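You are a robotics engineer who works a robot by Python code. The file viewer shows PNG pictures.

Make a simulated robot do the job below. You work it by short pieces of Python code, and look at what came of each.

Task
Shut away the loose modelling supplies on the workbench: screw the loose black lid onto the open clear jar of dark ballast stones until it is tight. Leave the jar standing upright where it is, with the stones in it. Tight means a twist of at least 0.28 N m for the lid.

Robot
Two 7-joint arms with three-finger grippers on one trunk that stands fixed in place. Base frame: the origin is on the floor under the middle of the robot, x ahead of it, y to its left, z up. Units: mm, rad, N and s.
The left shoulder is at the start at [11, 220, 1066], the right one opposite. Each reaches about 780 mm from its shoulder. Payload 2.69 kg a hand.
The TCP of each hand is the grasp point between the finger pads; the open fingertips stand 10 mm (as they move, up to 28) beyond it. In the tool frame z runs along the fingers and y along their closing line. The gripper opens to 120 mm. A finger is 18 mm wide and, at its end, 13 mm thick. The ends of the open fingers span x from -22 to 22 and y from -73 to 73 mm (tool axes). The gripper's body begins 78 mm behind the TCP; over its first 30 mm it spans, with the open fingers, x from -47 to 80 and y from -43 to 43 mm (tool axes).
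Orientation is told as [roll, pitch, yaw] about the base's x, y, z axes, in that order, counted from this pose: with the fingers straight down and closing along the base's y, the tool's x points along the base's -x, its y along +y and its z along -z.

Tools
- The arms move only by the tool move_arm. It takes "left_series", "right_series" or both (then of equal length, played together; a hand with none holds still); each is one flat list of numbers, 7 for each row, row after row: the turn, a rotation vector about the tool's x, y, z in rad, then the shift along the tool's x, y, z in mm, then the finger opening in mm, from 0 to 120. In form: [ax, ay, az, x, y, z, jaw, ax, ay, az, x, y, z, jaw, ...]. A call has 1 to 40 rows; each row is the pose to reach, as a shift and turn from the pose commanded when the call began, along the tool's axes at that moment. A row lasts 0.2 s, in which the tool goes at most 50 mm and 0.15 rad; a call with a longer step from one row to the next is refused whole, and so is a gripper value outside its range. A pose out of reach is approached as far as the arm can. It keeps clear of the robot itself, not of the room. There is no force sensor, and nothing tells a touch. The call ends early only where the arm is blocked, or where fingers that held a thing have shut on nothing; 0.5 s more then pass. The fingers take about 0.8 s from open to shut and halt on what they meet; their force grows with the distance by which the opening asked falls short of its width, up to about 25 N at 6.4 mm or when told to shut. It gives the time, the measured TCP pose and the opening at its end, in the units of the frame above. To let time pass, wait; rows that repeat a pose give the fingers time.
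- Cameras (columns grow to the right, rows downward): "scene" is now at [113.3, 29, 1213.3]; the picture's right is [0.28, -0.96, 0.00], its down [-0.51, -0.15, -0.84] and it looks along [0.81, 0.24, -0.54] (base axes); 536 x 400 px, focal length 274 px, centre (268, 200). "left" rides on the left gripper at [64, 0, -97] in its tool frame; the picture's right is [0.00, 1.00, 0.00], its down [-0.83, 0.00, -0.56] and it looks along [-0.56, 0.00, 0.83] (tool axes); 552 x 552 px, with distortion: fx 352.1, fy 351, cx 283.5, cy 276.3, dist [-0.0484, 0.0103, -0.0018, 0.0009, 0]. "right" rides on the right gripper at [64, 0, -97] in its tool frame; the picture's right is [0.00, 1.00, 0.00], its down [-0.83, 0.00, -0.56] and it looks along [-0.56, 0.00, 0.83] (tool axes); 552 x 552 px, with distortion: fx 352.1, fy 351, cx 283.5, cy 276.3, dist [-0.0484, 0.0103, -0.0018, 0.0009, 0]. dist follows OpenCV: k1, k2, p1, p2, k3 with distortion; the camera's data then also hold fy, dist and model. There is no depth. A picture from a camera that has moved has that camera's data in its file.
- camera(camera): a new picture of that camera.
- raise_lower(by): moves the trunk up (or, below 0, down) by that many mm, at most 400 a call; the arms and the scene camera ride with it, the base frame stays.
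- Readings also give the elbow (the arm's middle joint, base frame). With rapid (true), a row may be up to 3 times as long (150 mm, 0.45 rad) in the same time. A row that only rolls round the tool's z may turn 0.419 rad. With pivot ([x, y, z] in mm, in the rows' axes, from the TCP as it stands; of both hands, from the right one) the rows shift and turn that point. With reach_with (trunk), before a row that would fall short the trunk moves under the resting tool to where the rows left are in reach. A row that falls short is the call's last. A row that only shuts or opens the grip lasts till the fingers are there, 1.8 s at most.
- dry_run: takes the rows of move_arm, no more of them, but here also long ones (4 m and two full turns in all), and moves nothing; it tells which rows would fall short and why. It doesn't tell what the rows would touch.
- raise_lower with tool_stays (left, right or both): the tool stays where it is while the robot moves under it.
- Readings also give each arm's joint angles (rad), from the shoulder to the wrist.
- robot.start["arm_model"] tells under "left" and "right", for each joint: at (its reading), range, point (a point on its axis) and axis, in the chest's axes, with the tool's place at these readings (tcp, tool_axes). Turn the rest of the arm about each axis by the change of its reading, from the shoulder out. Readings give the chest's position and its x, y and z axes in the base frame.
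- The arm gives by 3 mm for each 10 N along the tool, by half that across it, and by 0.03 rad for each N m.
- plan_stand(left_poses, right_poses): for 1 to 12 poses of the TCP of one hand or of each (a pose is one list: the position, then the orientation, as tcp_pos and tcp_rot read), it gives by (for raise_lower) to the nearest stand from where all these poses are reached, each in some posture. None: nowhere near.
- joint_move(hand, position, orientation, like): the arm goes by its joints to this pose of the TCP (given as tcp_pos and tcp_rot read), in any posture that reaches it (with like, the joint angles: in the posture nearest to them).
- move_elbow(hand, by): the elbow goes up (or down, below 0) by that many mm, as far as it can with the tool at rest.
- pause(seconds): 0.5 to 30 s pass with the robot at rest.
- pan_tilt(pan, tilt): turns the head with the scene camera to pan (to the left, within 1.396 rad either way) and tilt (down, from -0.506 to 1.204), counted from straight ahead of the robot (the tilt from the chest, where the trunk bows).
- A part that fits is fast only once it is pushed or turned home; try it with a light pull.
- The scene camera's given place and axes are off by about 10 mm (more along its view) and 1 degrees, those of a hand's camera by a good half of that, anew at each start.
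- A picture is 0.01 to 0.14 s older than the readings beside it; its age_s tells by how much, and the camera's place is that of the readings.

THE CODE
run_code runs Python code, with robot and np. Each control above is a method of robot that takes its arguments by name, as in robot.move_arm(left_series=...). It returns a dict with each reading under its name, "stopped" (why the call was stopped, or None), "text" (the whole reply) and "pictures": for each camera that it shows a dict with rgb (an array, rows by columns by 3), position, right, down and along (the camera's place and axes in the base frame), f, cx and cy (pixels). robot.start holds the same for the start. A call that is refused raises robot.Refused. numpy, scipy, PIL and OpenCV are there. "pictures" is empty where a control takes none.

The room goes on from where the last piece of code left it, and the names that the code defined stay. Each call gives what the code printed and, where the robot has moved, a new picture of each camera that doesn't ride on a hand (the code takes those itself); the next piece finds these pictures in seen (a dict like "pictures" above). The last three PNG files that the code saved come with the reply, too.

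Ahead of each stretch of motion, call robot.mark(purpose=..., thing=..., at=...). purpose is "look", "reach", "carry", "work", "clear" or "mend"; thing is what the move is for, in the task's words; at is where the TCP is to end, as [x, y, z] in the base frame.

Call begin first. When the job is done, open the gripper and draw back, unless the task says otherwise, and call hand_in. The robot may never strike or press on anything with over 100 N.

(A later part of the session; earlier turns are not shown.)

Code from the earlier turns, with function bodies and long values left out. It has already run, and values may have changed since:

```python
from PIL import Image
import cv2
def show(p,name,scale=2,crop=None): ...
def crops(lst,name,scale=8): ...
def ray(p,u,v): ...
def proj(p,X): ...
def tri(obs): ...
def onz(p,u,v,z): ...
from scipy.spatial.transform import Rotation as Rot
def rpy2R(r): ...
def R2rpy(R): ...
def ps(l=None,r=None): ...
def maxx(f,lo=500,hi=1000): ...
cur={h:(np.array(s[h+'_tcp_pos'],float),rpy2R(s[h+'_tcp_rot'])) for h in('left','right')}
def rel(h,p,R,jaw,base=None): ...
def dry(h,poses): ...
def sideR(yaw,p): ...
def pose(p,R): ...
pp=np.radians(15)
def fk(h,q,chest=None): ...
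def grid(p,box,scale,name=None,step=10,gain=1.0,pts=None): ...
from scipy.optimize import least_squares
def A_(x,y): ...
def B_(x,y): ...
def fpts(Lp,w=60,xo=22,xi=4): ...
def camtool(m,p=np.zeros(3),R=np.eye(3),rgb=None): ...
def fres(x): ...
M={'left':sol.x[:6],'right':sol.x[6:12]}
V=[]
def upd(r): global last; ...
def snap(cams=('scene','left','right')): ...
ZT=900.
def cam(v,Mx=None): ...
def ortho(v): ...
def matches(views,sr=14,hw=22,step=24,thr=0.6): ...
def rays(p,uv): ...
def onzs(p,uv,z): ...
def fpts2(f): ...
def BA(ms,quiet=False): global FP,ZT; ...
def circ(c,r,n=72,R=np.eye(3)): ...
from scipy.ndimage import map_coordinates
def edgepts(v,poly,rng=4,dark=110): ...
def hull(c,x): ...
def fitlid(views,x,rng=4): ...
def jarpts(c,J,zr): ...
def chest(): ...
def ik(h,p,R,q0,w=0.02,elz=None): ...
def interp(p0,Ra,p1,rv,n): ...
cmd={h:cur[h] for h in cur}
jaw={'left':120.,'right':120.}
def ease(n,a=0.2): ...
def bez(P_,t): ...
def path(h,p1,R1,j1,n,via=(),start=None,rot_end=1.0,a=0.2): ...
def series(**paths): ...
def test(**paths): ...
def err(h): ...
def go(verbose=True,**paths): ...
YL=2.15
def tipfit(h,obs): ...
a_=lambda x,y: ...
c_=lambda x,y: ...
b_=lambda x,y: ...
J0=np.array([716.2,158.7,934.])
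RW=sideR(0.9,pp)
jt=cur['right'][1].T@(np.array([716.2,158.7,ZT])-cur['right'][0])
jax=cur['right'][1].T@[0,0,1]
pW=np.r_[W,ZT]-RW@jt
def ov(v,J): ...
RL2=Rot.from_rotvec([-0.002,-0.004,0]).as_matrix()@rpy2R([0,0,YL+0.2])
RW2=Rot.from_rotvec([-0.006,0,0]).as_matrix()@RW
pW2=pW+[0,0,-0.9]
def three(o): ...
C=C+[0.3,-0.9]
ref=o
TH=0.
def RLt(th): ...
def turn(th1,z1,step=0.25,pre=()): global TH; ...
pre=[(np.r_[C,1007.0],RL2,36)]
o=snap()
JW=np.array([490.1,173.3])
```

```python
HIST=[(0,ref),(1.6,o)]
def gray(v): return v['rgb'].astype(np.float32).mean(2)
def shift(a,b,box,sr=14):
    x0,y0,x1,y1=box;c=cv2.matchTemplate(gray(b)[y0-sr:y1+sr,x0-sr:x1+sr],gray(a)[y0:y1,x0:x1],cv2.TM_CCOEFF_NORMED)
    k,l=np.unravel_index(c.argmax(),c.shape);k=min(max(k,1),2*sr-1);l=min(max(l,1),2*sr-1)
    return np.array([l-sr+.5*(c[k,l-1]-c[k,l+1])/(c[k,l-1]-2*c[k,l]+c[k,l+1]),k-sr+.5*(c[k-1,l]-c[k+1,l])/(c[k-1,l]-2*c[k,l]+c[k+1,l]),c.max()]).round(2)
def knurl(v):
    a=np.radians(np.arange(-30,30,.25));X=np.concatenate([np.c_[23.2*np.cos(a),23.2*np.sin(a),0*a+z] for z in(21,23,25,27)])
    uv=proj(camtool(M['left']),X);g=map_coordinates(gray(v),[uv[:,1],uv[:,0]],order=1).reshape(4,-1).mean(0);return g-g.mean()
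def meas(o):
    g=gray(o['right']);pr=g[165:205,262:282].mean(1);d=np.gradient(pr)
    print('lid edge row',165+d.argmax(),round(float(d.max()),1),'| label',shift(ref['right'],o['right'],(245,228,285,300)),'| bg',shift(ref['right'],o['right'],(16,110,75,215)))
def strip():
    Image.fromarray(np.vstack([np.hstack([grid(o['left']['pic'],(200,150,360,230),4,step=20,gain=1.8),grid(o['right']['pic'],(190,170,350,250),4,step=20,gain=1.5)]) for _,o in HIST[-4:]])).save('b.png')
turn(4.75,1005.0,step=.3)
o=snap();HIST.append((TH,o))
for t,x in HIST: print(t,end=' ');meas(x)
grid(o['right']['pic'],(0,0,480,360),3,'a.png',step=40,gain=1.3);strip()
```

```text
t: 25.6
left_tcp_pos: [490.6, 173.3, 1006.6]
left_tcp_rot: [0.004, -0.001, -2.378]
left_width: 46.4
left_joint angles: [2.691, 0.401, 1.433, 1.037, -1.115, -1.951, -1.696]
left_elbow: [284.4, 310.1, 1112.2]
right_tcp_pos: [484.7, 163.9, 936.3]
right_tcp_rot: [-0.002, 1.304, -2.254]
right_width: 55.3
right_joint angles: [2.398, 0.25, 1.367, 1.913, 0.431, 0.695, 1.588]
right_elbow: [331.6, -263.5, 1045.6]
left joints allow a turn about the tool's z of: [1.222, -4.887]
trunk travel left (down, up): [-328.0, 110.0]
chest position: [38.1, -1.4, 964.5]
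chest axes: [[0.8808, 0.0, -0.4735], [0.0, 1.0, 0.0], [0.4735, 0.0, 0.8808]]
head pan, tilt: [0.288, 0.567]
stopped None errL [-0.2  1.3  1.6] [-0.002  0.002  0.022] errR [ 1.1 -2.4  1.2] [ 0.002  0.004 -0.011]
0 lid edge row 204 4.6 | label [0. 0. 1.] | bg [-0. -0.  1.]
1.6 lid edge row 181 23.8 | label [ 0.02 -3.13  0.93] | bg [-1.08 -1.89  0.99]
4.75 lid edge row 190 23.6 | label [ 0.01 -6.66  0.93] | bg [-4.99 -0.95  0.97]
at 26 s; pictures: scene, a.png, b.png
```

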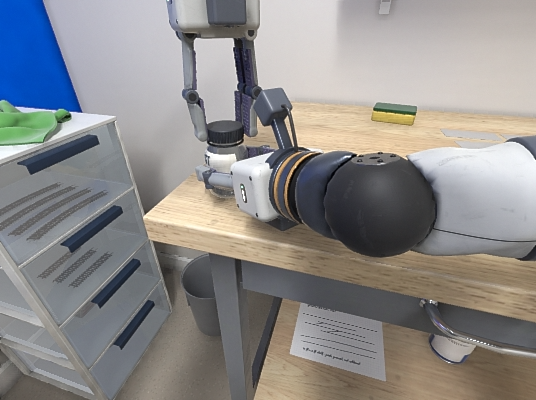

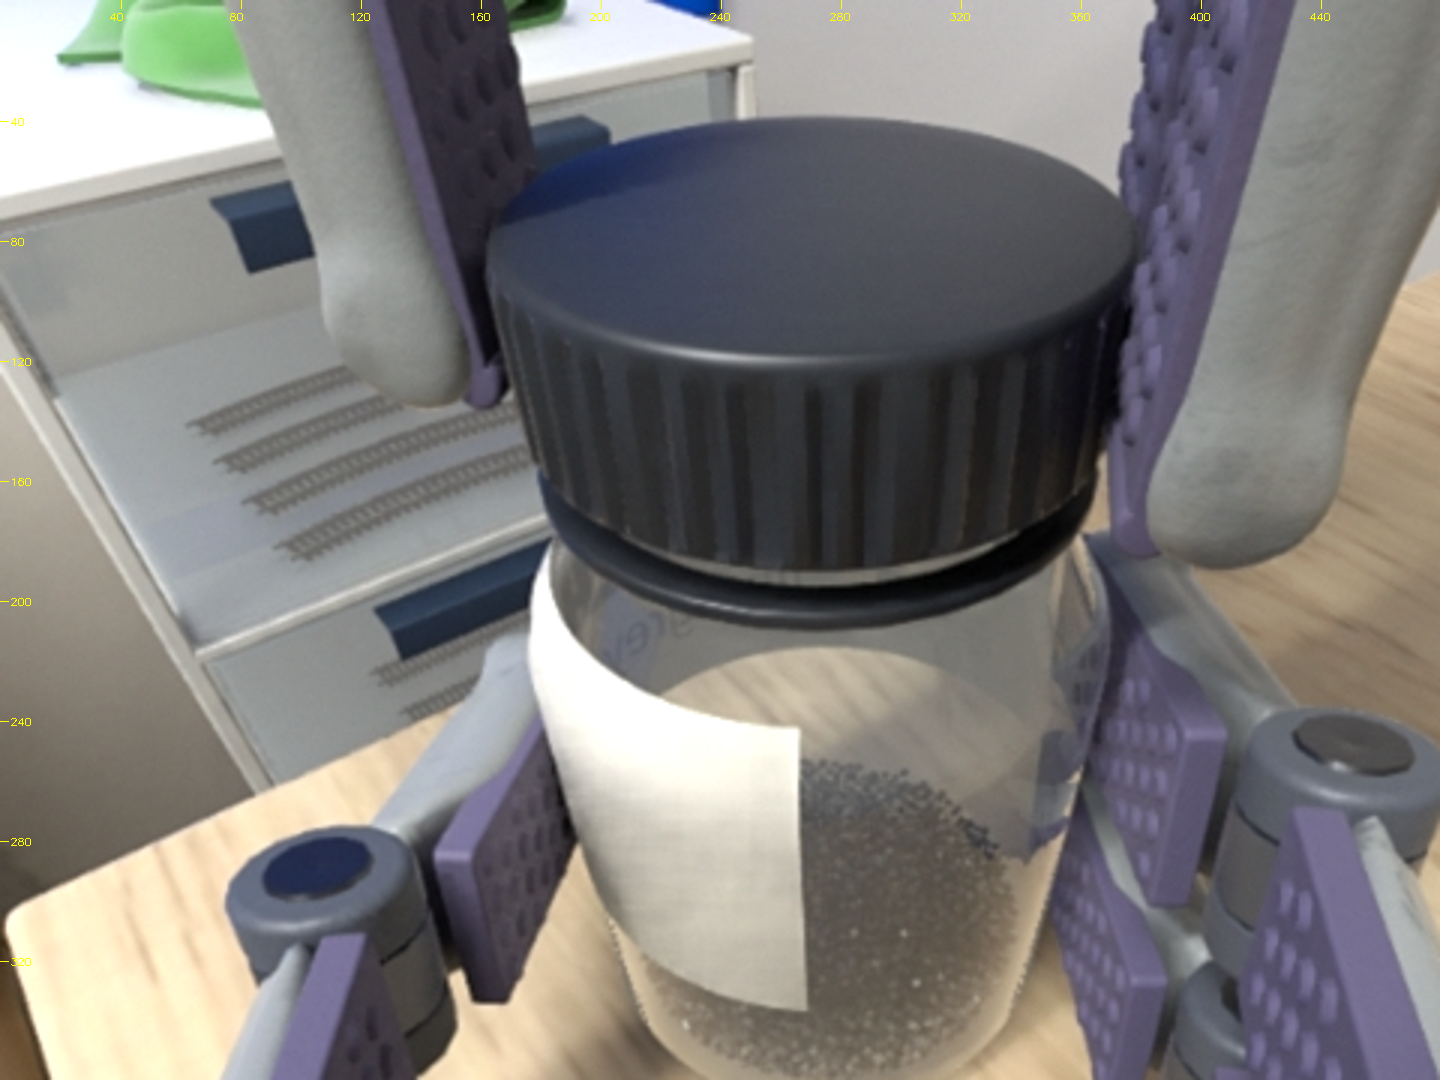

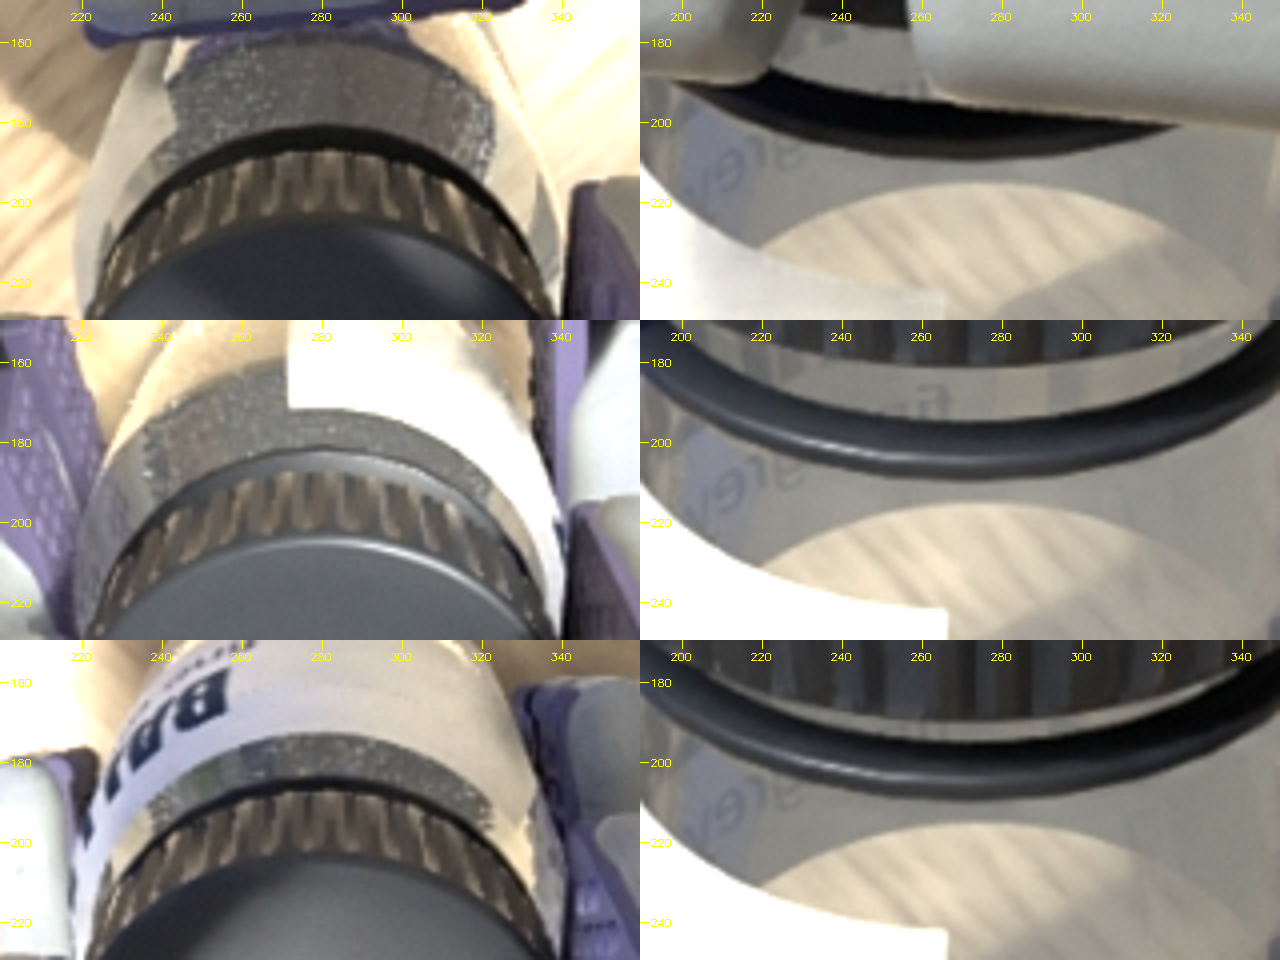

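```python
turn(4.99,1005.0,step=.07)
o=snap();HIST.append((TH,o))
for t,x in HIST[1:]: print(t,end=' ');meas(x)
k0=knurl(HIST[1][1]['left']);a=np.arange(-30,30,.25)
pers=np.arange(7,14,.05);per=pers[np.argmax([abs((k0*np.exp(2j*np.pi*a/p)).sum()) for p in pers])];print('period',per)
for t,x in HIST: print(t,'knurl phase deg',np.angle((knurl(x['left'])*np.hanning(len(a))*np.exp(2j*np.pi*a/per)).sum())/2/np.pi*per)
print('lid vs jar',shift(HIST[-2][1]['right'],o['right'],(235,130,310,180)))
grid(o['right']['pic'],(0,0,480,360),3,'a.png',step=40,gain=1.3);strip()
```

```text
t: 27.5
left_tcp_pos: [490.8, 173.2, 1006.6]
left_tcp_rot: [0.001, -0.003, -2.617]
left_width: 46.4
left_joint angles: [2.684, 0.4, 1.445, 1.031, -1.126, -1.958, -1.934]
left_elbow: [284.5, 309.5, 1114.0]
right_tcp_pos: [484.6, 163.3, 936.6]
right_tcp_rot: [0.006, 1.307, -2.245]
right_width: 53.6
right_joint angles: [2.395, 0.253, 1.367, 1.915, 0.424, 0.689, 1.587]
right_elbow: [330.2, -267.9, 1043.1]
left joints allow a turn about the tool's z of: [1.047, -5.061]
trunk travel left (down, up): [-328.0, 110.0]
chest position: [38.0, -1.6, 964.6]
chest axes: [[0.8809, 0.0001, -0.4734], [0.0, 1.0, 0.0002], [0.4734, -0.0002, 0.8809]]
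head pan, tilt: [0.288, 0.567]
stopped None errL [0.  1.2 1.6] [-0.     0.006  0.023] errR [ 1.  -3.   1.5] [ 0.004 -0.    -0.009]
1.6 lid edge row 181 23.8 | label [ 0.02 -3.13  0.93] | bg [-1.08 -1.89  0.99]
4.75 lid edge row 190 23.6 | label [ 0.01 -6.66  0.93] | bg [-4.99 -0.95  0.97]
4.99 lid edge row 189 20.7 | label [-59.33  -2.09   0.58] | bg [-2.94 -0.1   0.99]
period 9.449999999999992
0 knurl phase deg 0.13612065558976583
1.6 knurl phase deg -4.058717014553819
4.75 knurl phase deg -0.8453287410335446
4.99 knurl phase deg -0.9873281236901452
lid vs jar [9.46 2.98 0.73]
at 28 s; pictures: scene, a.png, b.png
```

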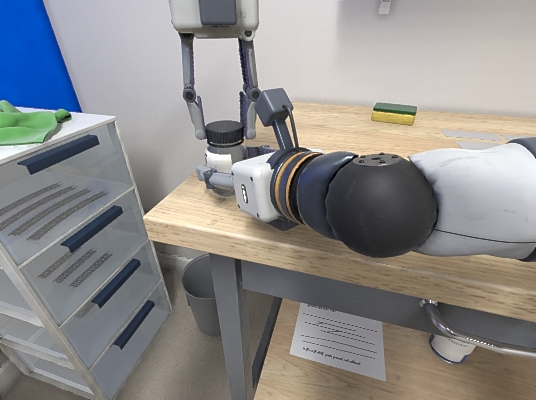

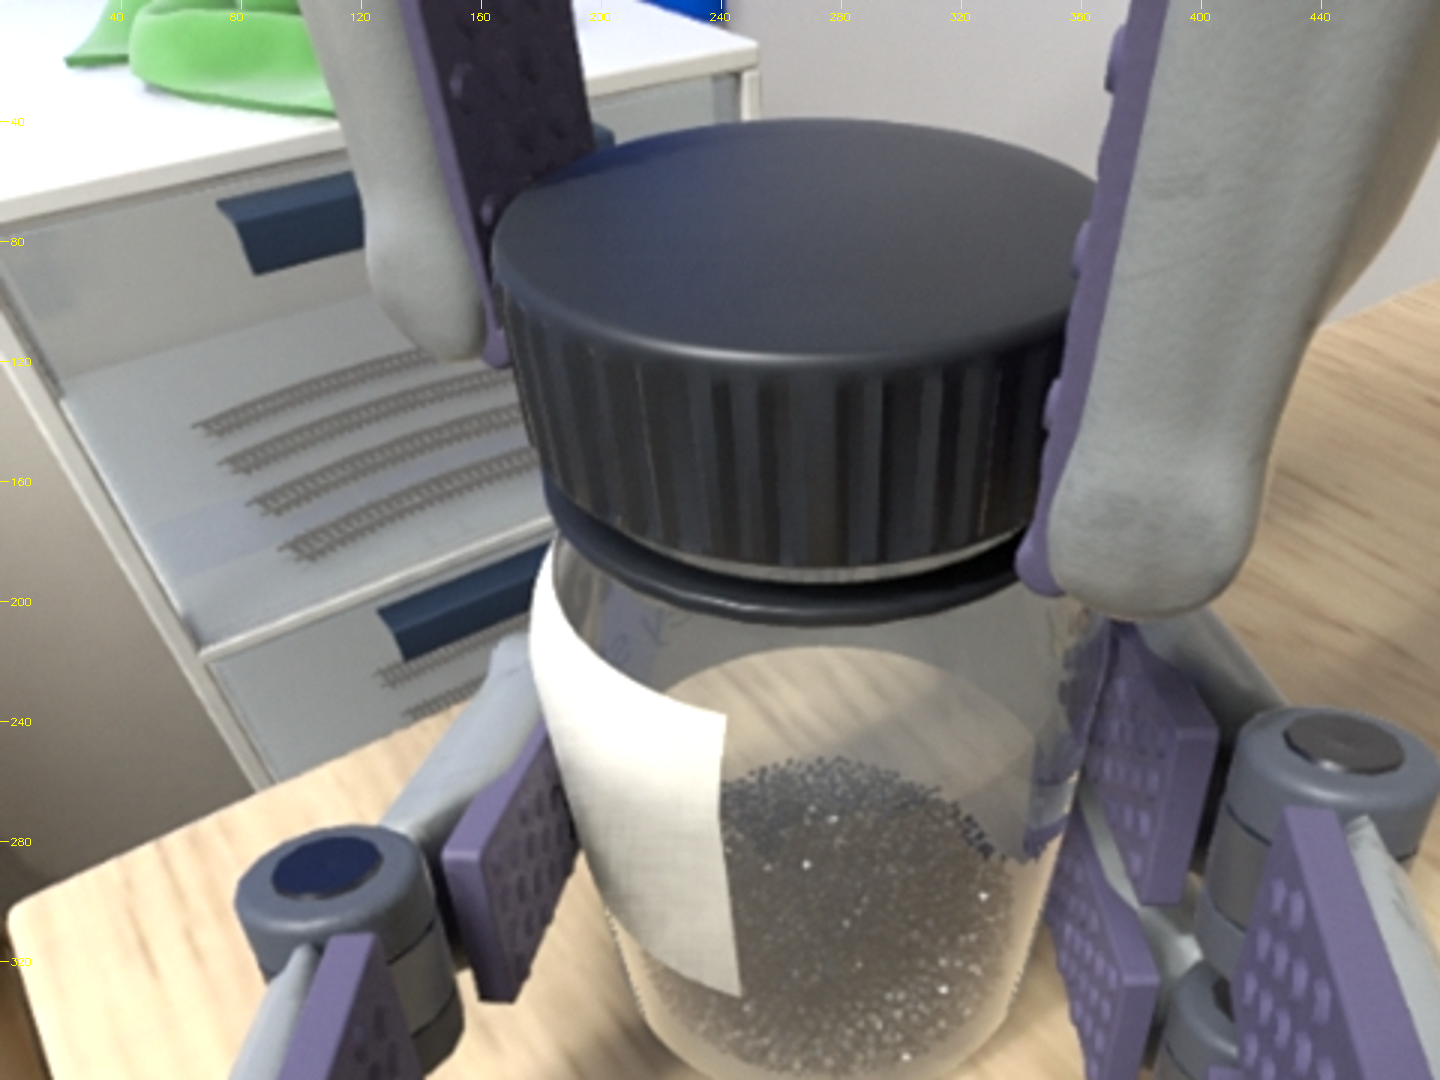

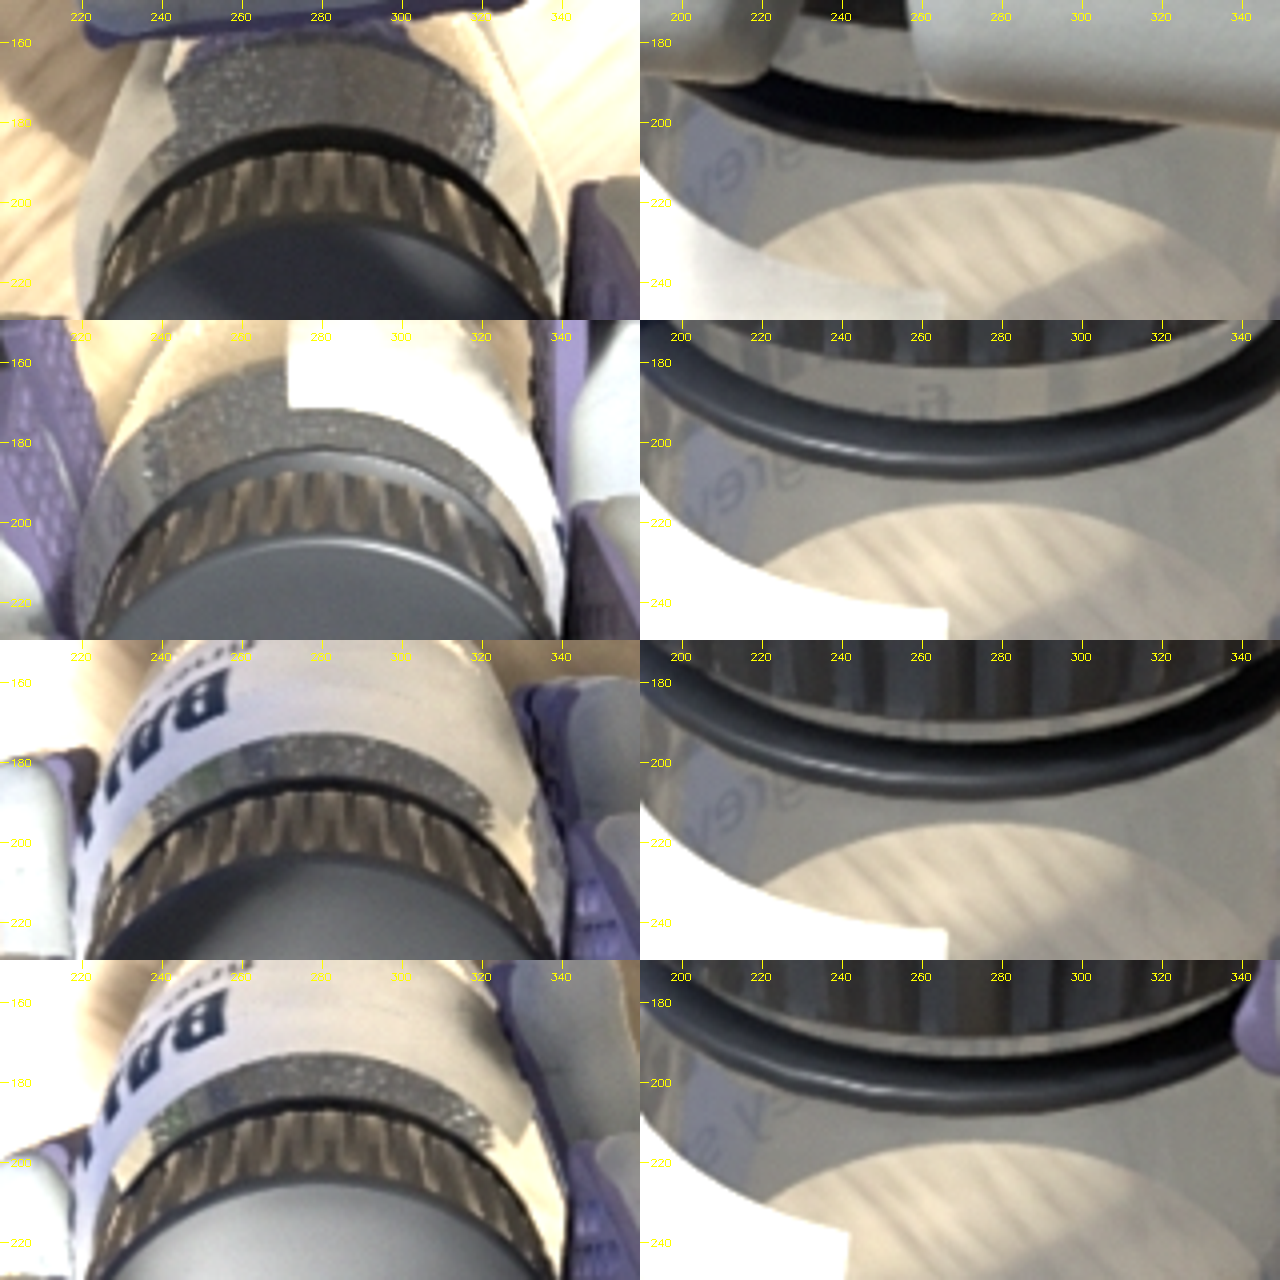

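```python
def bgrot(a,b):
    boxes=[(16,20,70,45),(64,115,120,150),(70,150,125,190),(50,195,100,240),(20,130,60,190),(70,235,120,268),(16,285,60,325),(20,340,70,400),(150,380,210,440),(230,400,300,460),(300,400,360,460),(470,230,535,290),(480,120,535,190)]
    c=camtool(M['right']);A=[];B=[];D=[]
    cw=cam(a)
    for bx in boxes:
        sft=shift(a,b,bx,10)
        if sft[2]<.9 or abs(sft[:2]).max()>9: continue
        u=np.array([(bx[0]+bx[2])/2,(bx[1]+bx[3])/2]);d=rays(cw,u)[0]
        X=onzs(cw,u,ZT)[0]
        if X[1]>250: X=cw['position']+d*((520-cw['position'][1])/d[1])
        A.append(X);B.append(u+sft[:2])
    A=np.array(A);B=np.array(B);p,R=a['pose']
    so=least_squares(lambda x:np.r_[(proj(camtool(M['right'],p+x[:3],Rot.from_rotvec(x[3:]).as_matrix()@R),A)-B).ravel()/.3,x[:3]/2],np.zeros(6),loss='soft_l1')
    return so.x[:3].round(2),(so.x[3:]*1000).round(1),len(A),round(float(np.std(so.fun)*.3),2)
for t,x in HIST[1:]: print(t,*bgrot(ref['right'],x['right']))
```

```text
1.6 [-0.31 -0.02  0.06] [-5.6  1.4 -1.5] 10 0.31
4.75 [-0.24  0.28 -0.14] [ -5.    0.7 -11.5] 11 0.64
4.99 [-0.26 -0.28  0.62] [-3.8 -0.9 -7.6] 11 0.74
at 28 s; pictures: none, as the robot has not moved
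```

```python
ths=[4.99,5.01,5.03,5.05,5.07]
go(left=[(np.r_[C,1005.],RLt(t),0) for t in ths],right=[(*cmd['right'],0)]*len(ths));TH=ths[-1]
o=snap();HIST.append((TH,o))
print(*bgrot(ref['right'],o['right']));meas(o)
grid(o['right']['pic'],(0,0,480,360),3,'a.png',step=40,gain=1.3);strip()
```

```text
t: 29.0
left_tcp_pos: [491.1, 172.9, 1006.6]
left_tcp_rot: [-0.004, -0.003, -2.688]
left_width: 46.4
left_joint angles: [2.681, 0.393, 1.447, 1.023, -1.129, -1.965, -2.007]
left_elbow: [285.7, 304.9, 1115.4]
right_tcp_pos: [485.1, 163.5, 936.7]
right_tcp_rot: [-0.009, 1.311, -2.267]
right_width: 53.6
right_joint angles: [2.391, 0.25, 1.37, 1.916, 0.421, 0.703, 1.593]
right_elbow: [333.6, -263.0, 1040.7]
left joints allow a turn about the tool's z of: [0.873, -5.236]
right joints allow a turn about the tool's z of: [2.967, -5.76]
trunk travel left (down, up): [-328.0, 110.0]
chest position: [38.1, -1.4, 964.5]
chest axes: [[0.8808, 0.0, -0.4735], [0.0, 1.0, 0.0], [0.4735, 0.0, 0.8808]]
head pan, tilt: [0.288, 0.567]
stopped None errL [0.3 0.9 1.6] [0.004 0.008 0.032] errR [ 1.5 -2.8  1.6] [ 0.009  0.001 -0.017]
[0.14 0.01 0.28] [  0.5  -0.9 -15.9] 11 0.41
lid edge row 190 21.6 | label [39.55 -1.61  0.54] | bg [-5.94  2.01  0.96]
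at 29 s; pictures: scene, a.png, b.png
```

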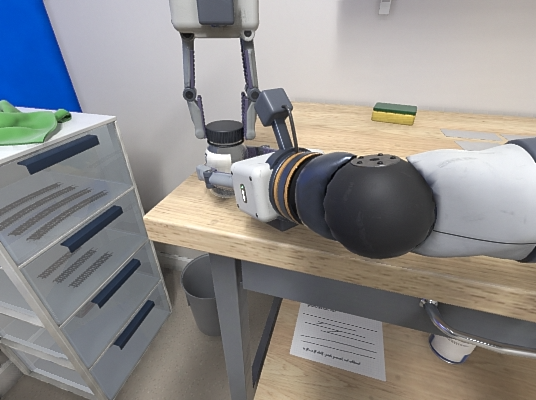

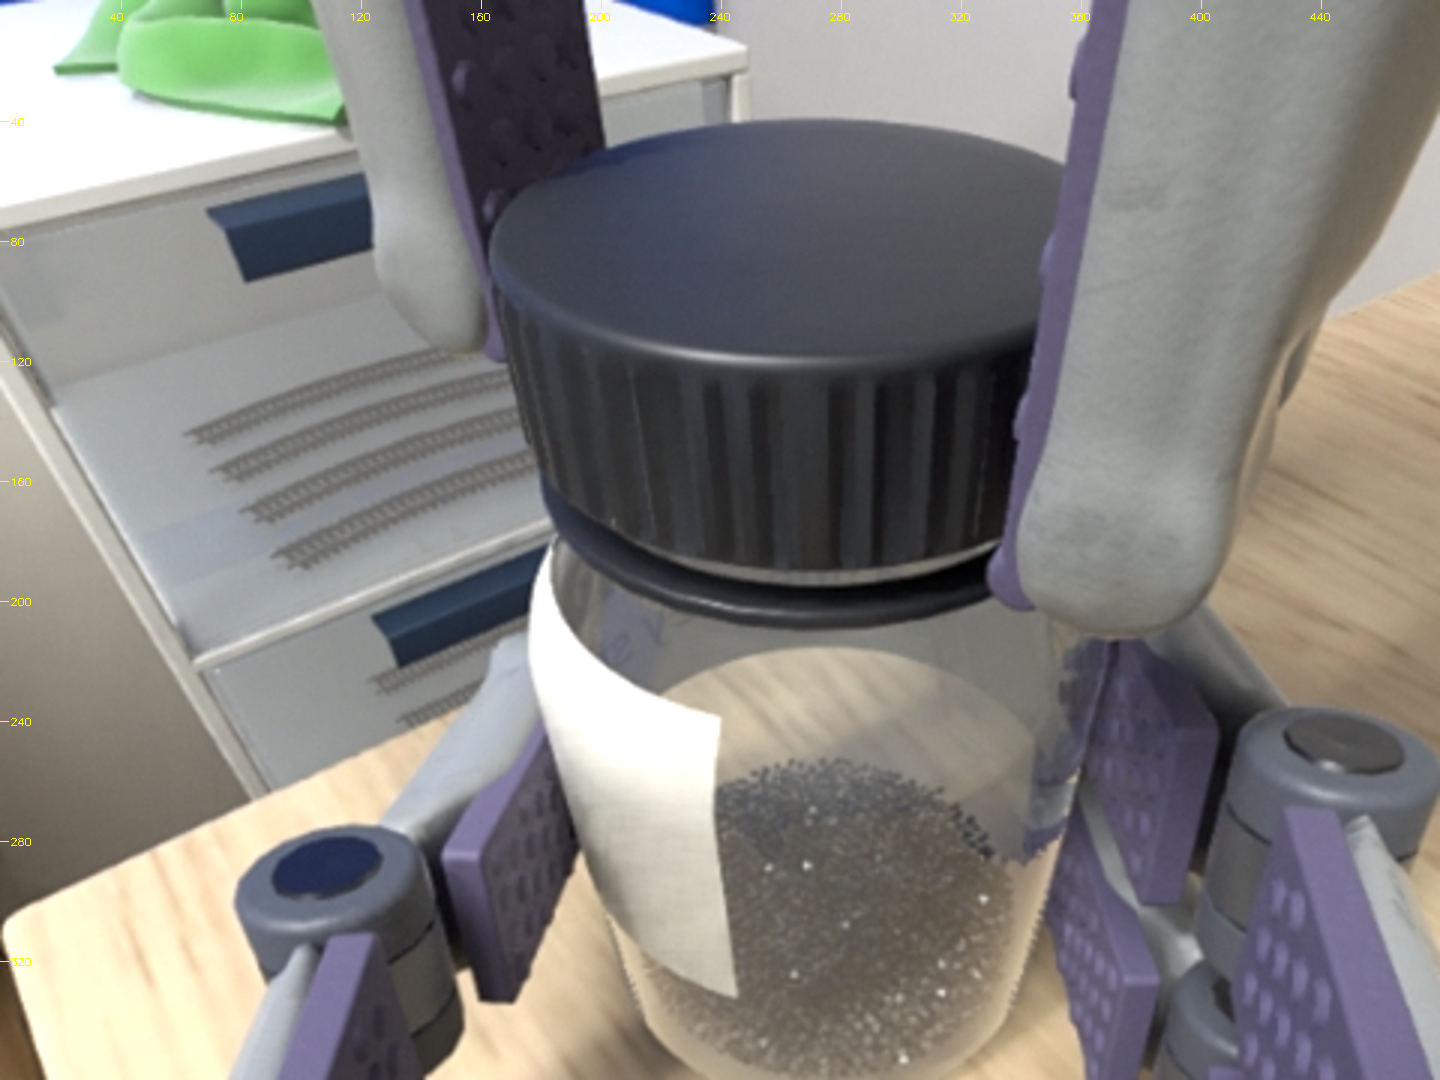

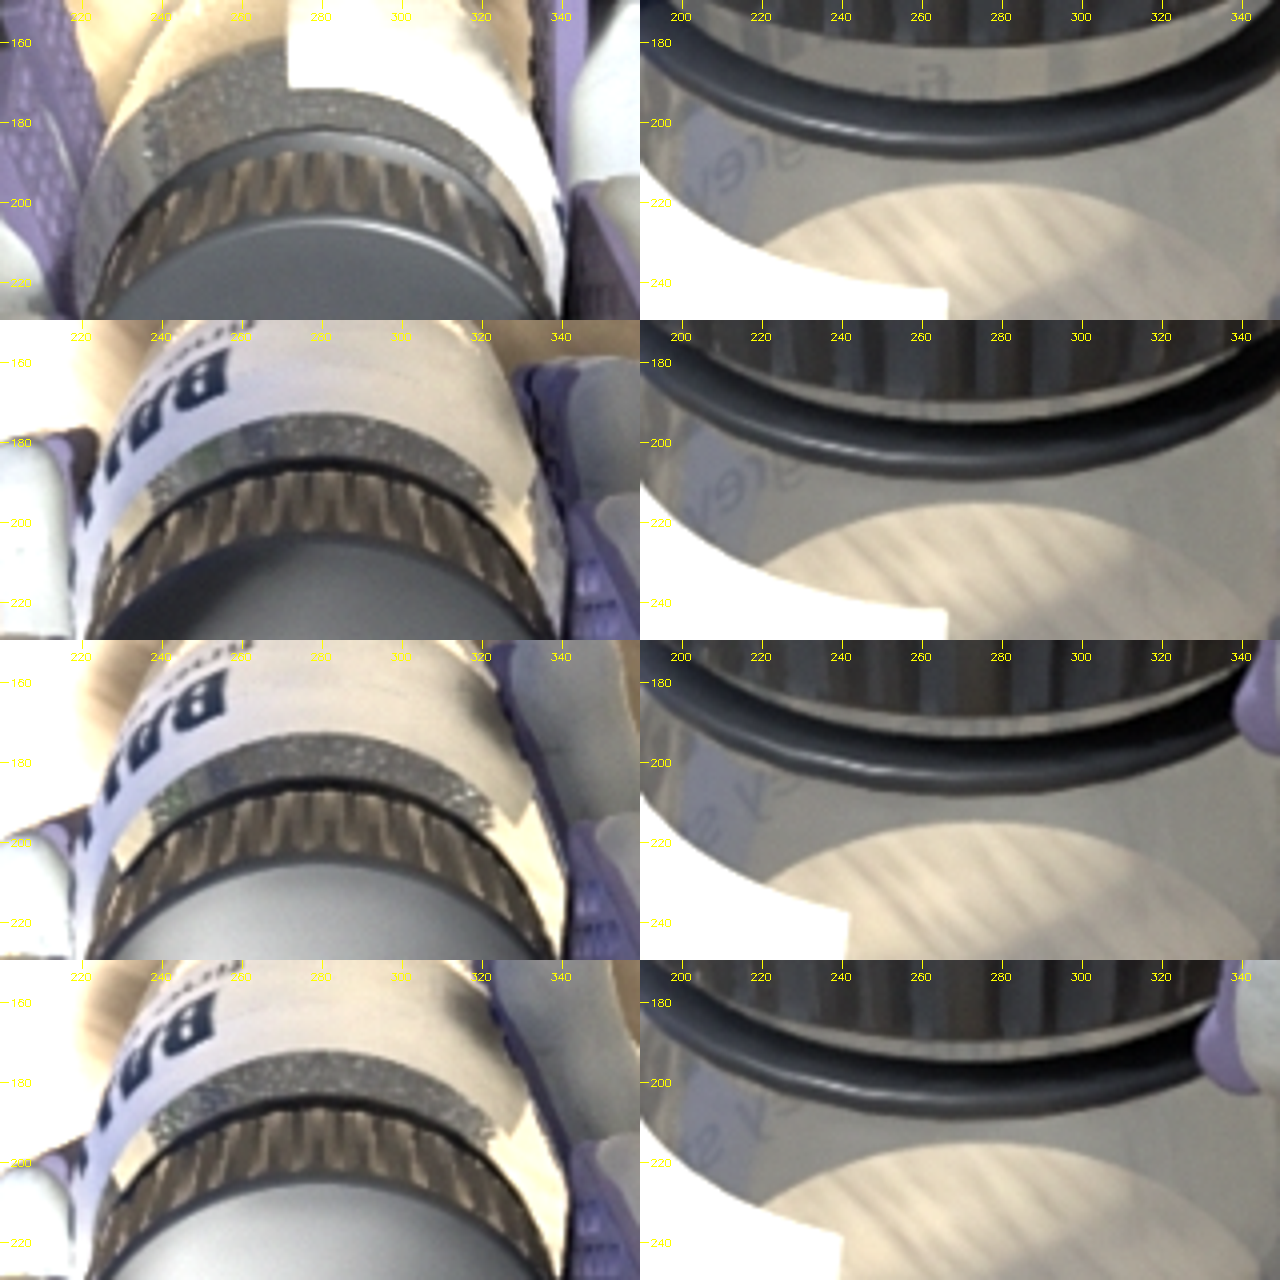

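```python
p0,Rl=cmd['left']
pc=np.array([470,230,1045.])
pl=[(p0,Rl,66)]+path('left',pc,Rl,80,7,via=[p0+[0,0,35],p0+[0,0,45]],start=(p0,Rl,66),a=.35)
RH=sideR(0.72,pp);pH=np.r_[716.2,158.7,ZT]-RH@jt+[0.5,1.2,0];pH[2]=935.8
back=path('right',pH,RH,0,14,via=[cmd['right'][0]+[0,0,15],pH+[0,0,17]],a=.3)
print([a[0].round() for a in pl])
t_=robot.dry_run(**series(left=pl+[pl[-1]]*14,right=[(*cmd['right'],0)]*8+back))['text'];print(t_)
if t_.startswith('every'):
    robot.mark(purpose='clear',thing='black lid',at=list(pc))
    r=go(left=pl)
    o=snap();vfree=o;print('spring back',*bgrot(HIST[-1][1]['right'],o['right']));meas(o)
    grid(o['right']['pic'],(0,0,480,400),2,'a.png',step=40,gain=1.3)
    if not r['stopped'] and np.linalg.norm(err('left')[0])<6:
        robot.mark(purpose='carry',thing='clear jar of ballast stones',at=list(pH))
        go(right=back)
        o=snap();print(cur['right'][0]+cur['right'][1]@jt,cur['right'][1]@jax)
        grid(o['right']['pic'],(0,0,552,552),2,'b.png',step=40,gain=1.2,pts=[proj(cam(o['right']),circ([J0[0],J0[1],z],r)) for z,r in((ZT+2,27.5),(972.2,23))])
```

```text
[array([ 491.,  172., 1005.]), array([ 491.,  172., 1012.]), array([ 491.,  173., 1024.]), array([ 489.,  176., 1036.]), array([ 486.,  184., 1043.]), array([ 481.,  200., 1046.]), array([ 474.,  219., 1046.]), array([ 470.,  230., 1045.])]
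every row is in reach
t: 31.5
left_tcp_pos: [469.3, 230.3, 1045.3]
left_tcp_rot: [0.005, -0.001, -2.718]
left_width: 80.0
left_joint angles: [2.833, 0.49, 1.299, 1.011, -1.04, -2.012, -2.169]
left_elbow: [255.1, 332.8, 1138.0]
right_tcp_pos: [482.8, 164.4, 936.4]
right_tcp_rot: [-0.008, 1.31, -2.238]
right_width: 53.6
right_joint angles: [2.388, 0.262, 1.367, 1.913, 0.419, 0.661, 1.581]
right_elbow: [333.3, -268.2, 1047.0]
left joints allow a turn about the tool's z of: [0.698, -5.236]
trunk travel left (down, up): [-328.0, 110.0]
chest position: [37.8, -1.4, 965.1]
chest axes: [[0.8813, 0.0, -0.4725], [0.0, 1.0, 0.0], [0.4725, 0.0, 0.8813]]
head pan, tilt: [0.288, 0.567]
stopped None errL [-0.7  0.3  0.3] [-0.003  0.003  0.002] errR [-0.8 -1.9  1.3] [0.008 0.001 0.011]
spring back [-1.    0.59 -0.34] [-4.1  5.6 26.2] 5 0.06
lid edge row 190 22.9 | label [15.51  0.48  0.54] | bg [ 6.   -0.23  0.96]
t: 34.5
left_tcp_pos: [469.8, 229.9, 1045.0]
left_tcp_rot: [0.001, -0.001, -2.714]
left_width: 80.0
left_joint angles: [2.831, 0.487, 1.299, 1.007, -1.04, -2.014, -2.169]
left_elbow: [254.1, 331.6, 1137.2]
right_tcp_pos: [710.0, 151.3, 936.1]
right_tcp_rot: [-0.031, 1.31, -2.449]
right_width: 53.6
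right_joint angles: [2.45, -0.265, 0.574, 0.698, 1.075, -0.127, 1.592]
right_elbow: [320.1, -131.3, 1039.7]
right joints allow a turn about the tool's z of: [1.571, -6.283]
trunk travel left (down, up): [-328.0, 110.0]
chest position: [38.1, -1.4, 965.1]
chest axes: [[0.8812, 0.0, -0.4727], [0.0, 1.0, 0.0], [0.4727, 0.0, 0.8812]]
head pan, tilt: [0.288, 0.567]
stopped None errL [-0.2 -0.1  0. ] [0.001 0.004 0.006] errR [ 1.2 -1.2  0.3] [0.007 0.004 0.003]
[717.718 158.969 900.097] [ 0.001 -0.008  1.   ]
at 35 s; pictures: scene, a.png, b.png
```

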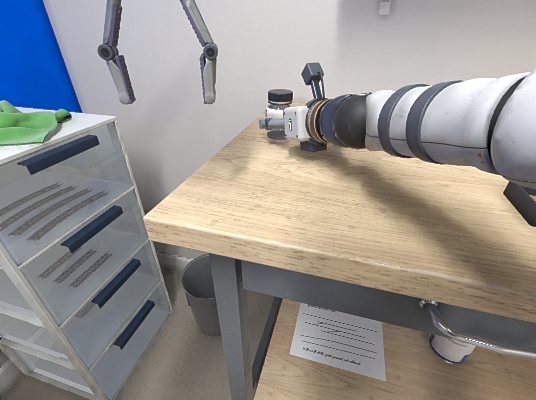

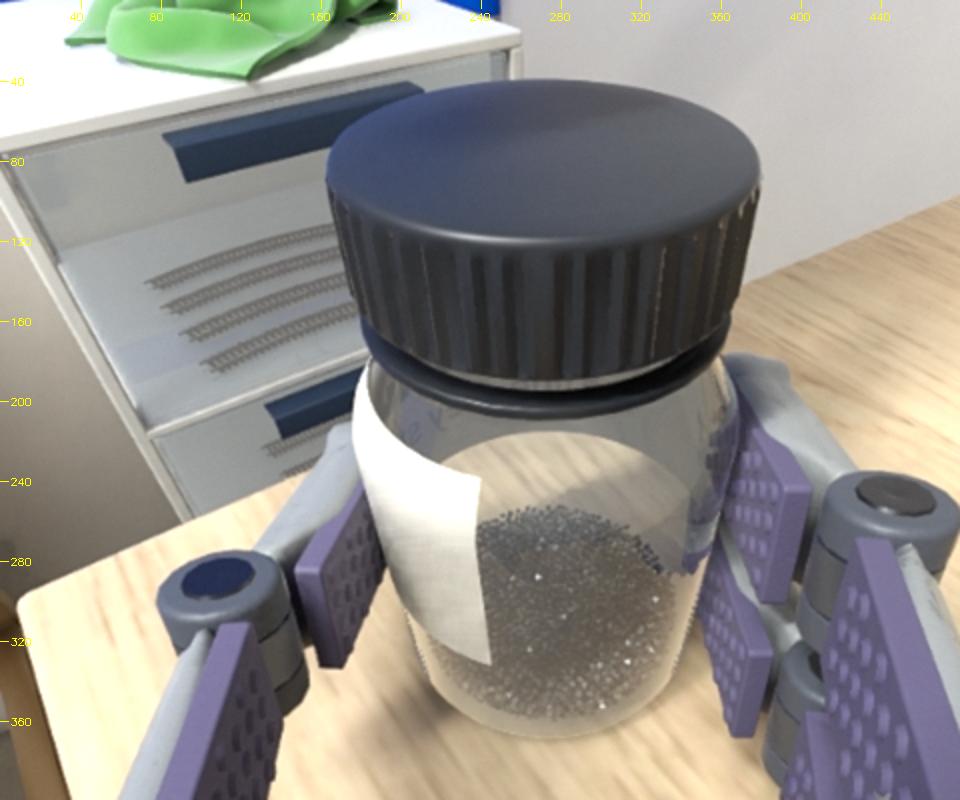

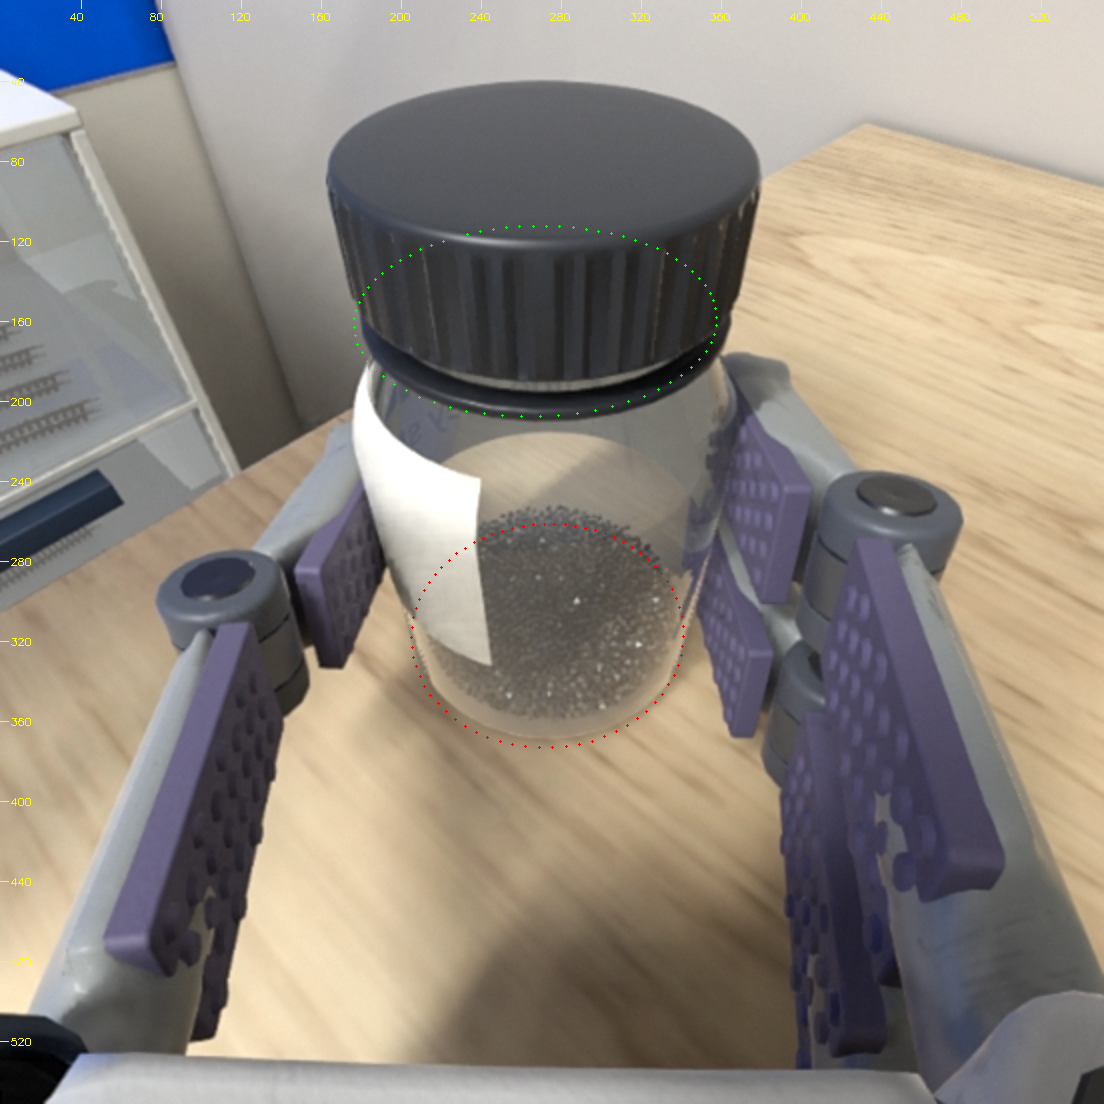

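```python
pe=pH-140*RH[:,2]+[0,0,15]
pr=[(pH,RH,90)]+path('right',pe,RH,95,7,via=[pH-70*RH[:,2]],start=(pH,RH,90),a=.35)
t_=robot.dry_run(**series(right=pr))['text'];print(t_)
if t_.startswith('every'):
    robot.mark(purpose='clear',thing='clear jar of ballast stones',at=list(pe))
    go(right=pr)
    o=snap()
    grid(o['right']['pic'],(0,0,552,400),2,'a.png',step=40,gain=1.2,pts=[proj(cam(o['right']),circ([J0[0],J0[1],z],r,36)) for z,r in((ZT+2,27.5),(972.2,23))])
    Image.fromarray(np.hstack([grid(v['pic'],(245,75,315,155),8) for v in(V[3],o['scene'])])).save('b.png')
```

```text
every row is in reach
t: 37.1
left_tcp_pos: [469.8, 229.9, 1044.9]
left_tcp_rot: [0.003, -0.001, -2.714]
left_width: 80.0
left_joint angles: [2.831, 0.487, 1.299, 1.007, -1.04, -2.012, -2.169]
left_elbow: [256.1, 332.0, 1138.9]
right_tcp_pos: [605.9, 59.8, 985.6]
right_tcp_rot: [-0.021, 1.308, -2.447]
right_width: 93.9
right_joint angles: [2.543, 0.401, 1.22, 1.639, 0.712, 0.407, 1.384]
right_elbow: [308.5, -309.0, 1076.6]
right joints allow a turn about the tool's z of: [2.793, -6.109]
trunk travel left (down, up): [-328.0, 110.0]
chest position: [38.9, -0.4, 964.6]
chest axes: [[0.8813, 0.0, -0.4725], [0.0, 1.0, 0.0], [0.4725, 0.0, 0.8813]]
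head pan, tilt: [0.288, 0.567]
stopped None errL [-0.2 -0.1 -0.1] [-0.001  0.004  0.006] errR [-1.2 -3.5 -1.4] [ 0.004  0.004 -0.005]
at 37 s; pictures: scene, a.png, b.png
```

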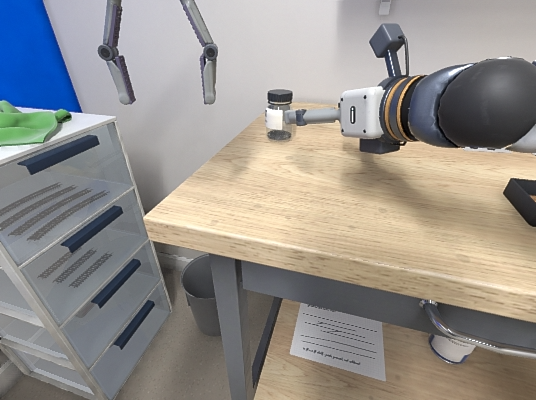

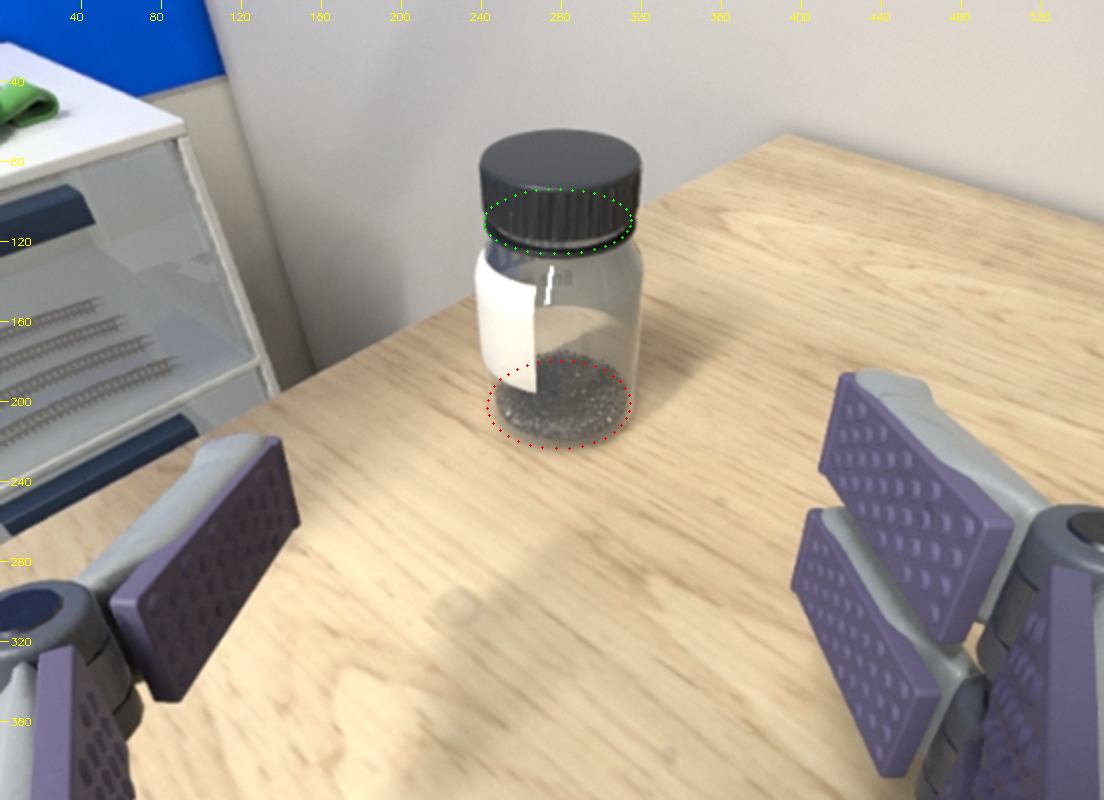

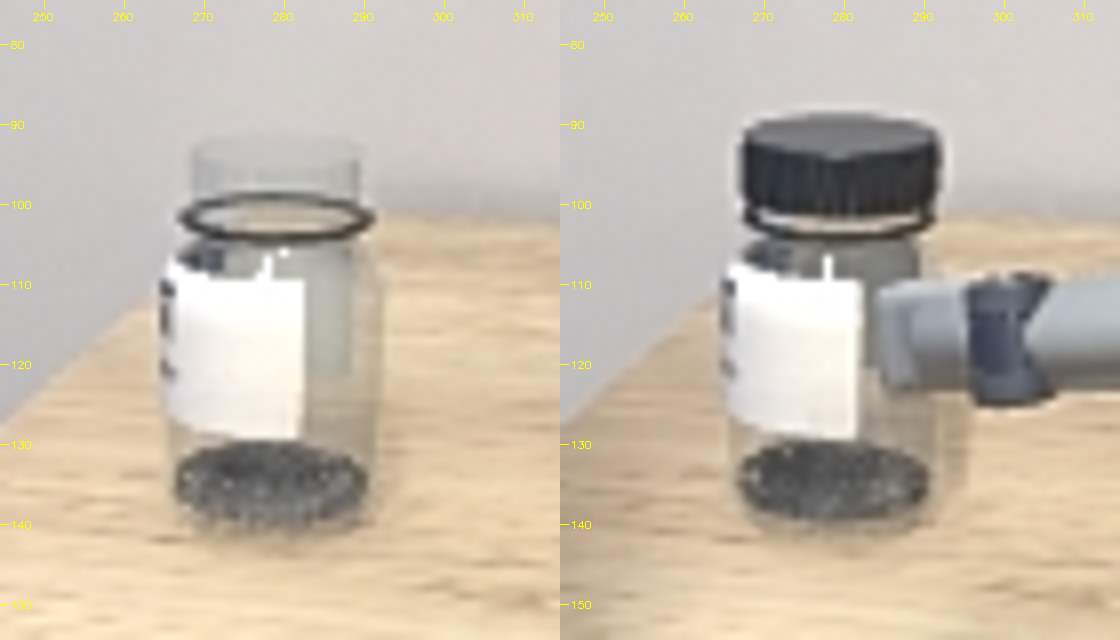

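Request:
hand_in()

```text
Handed in.
```

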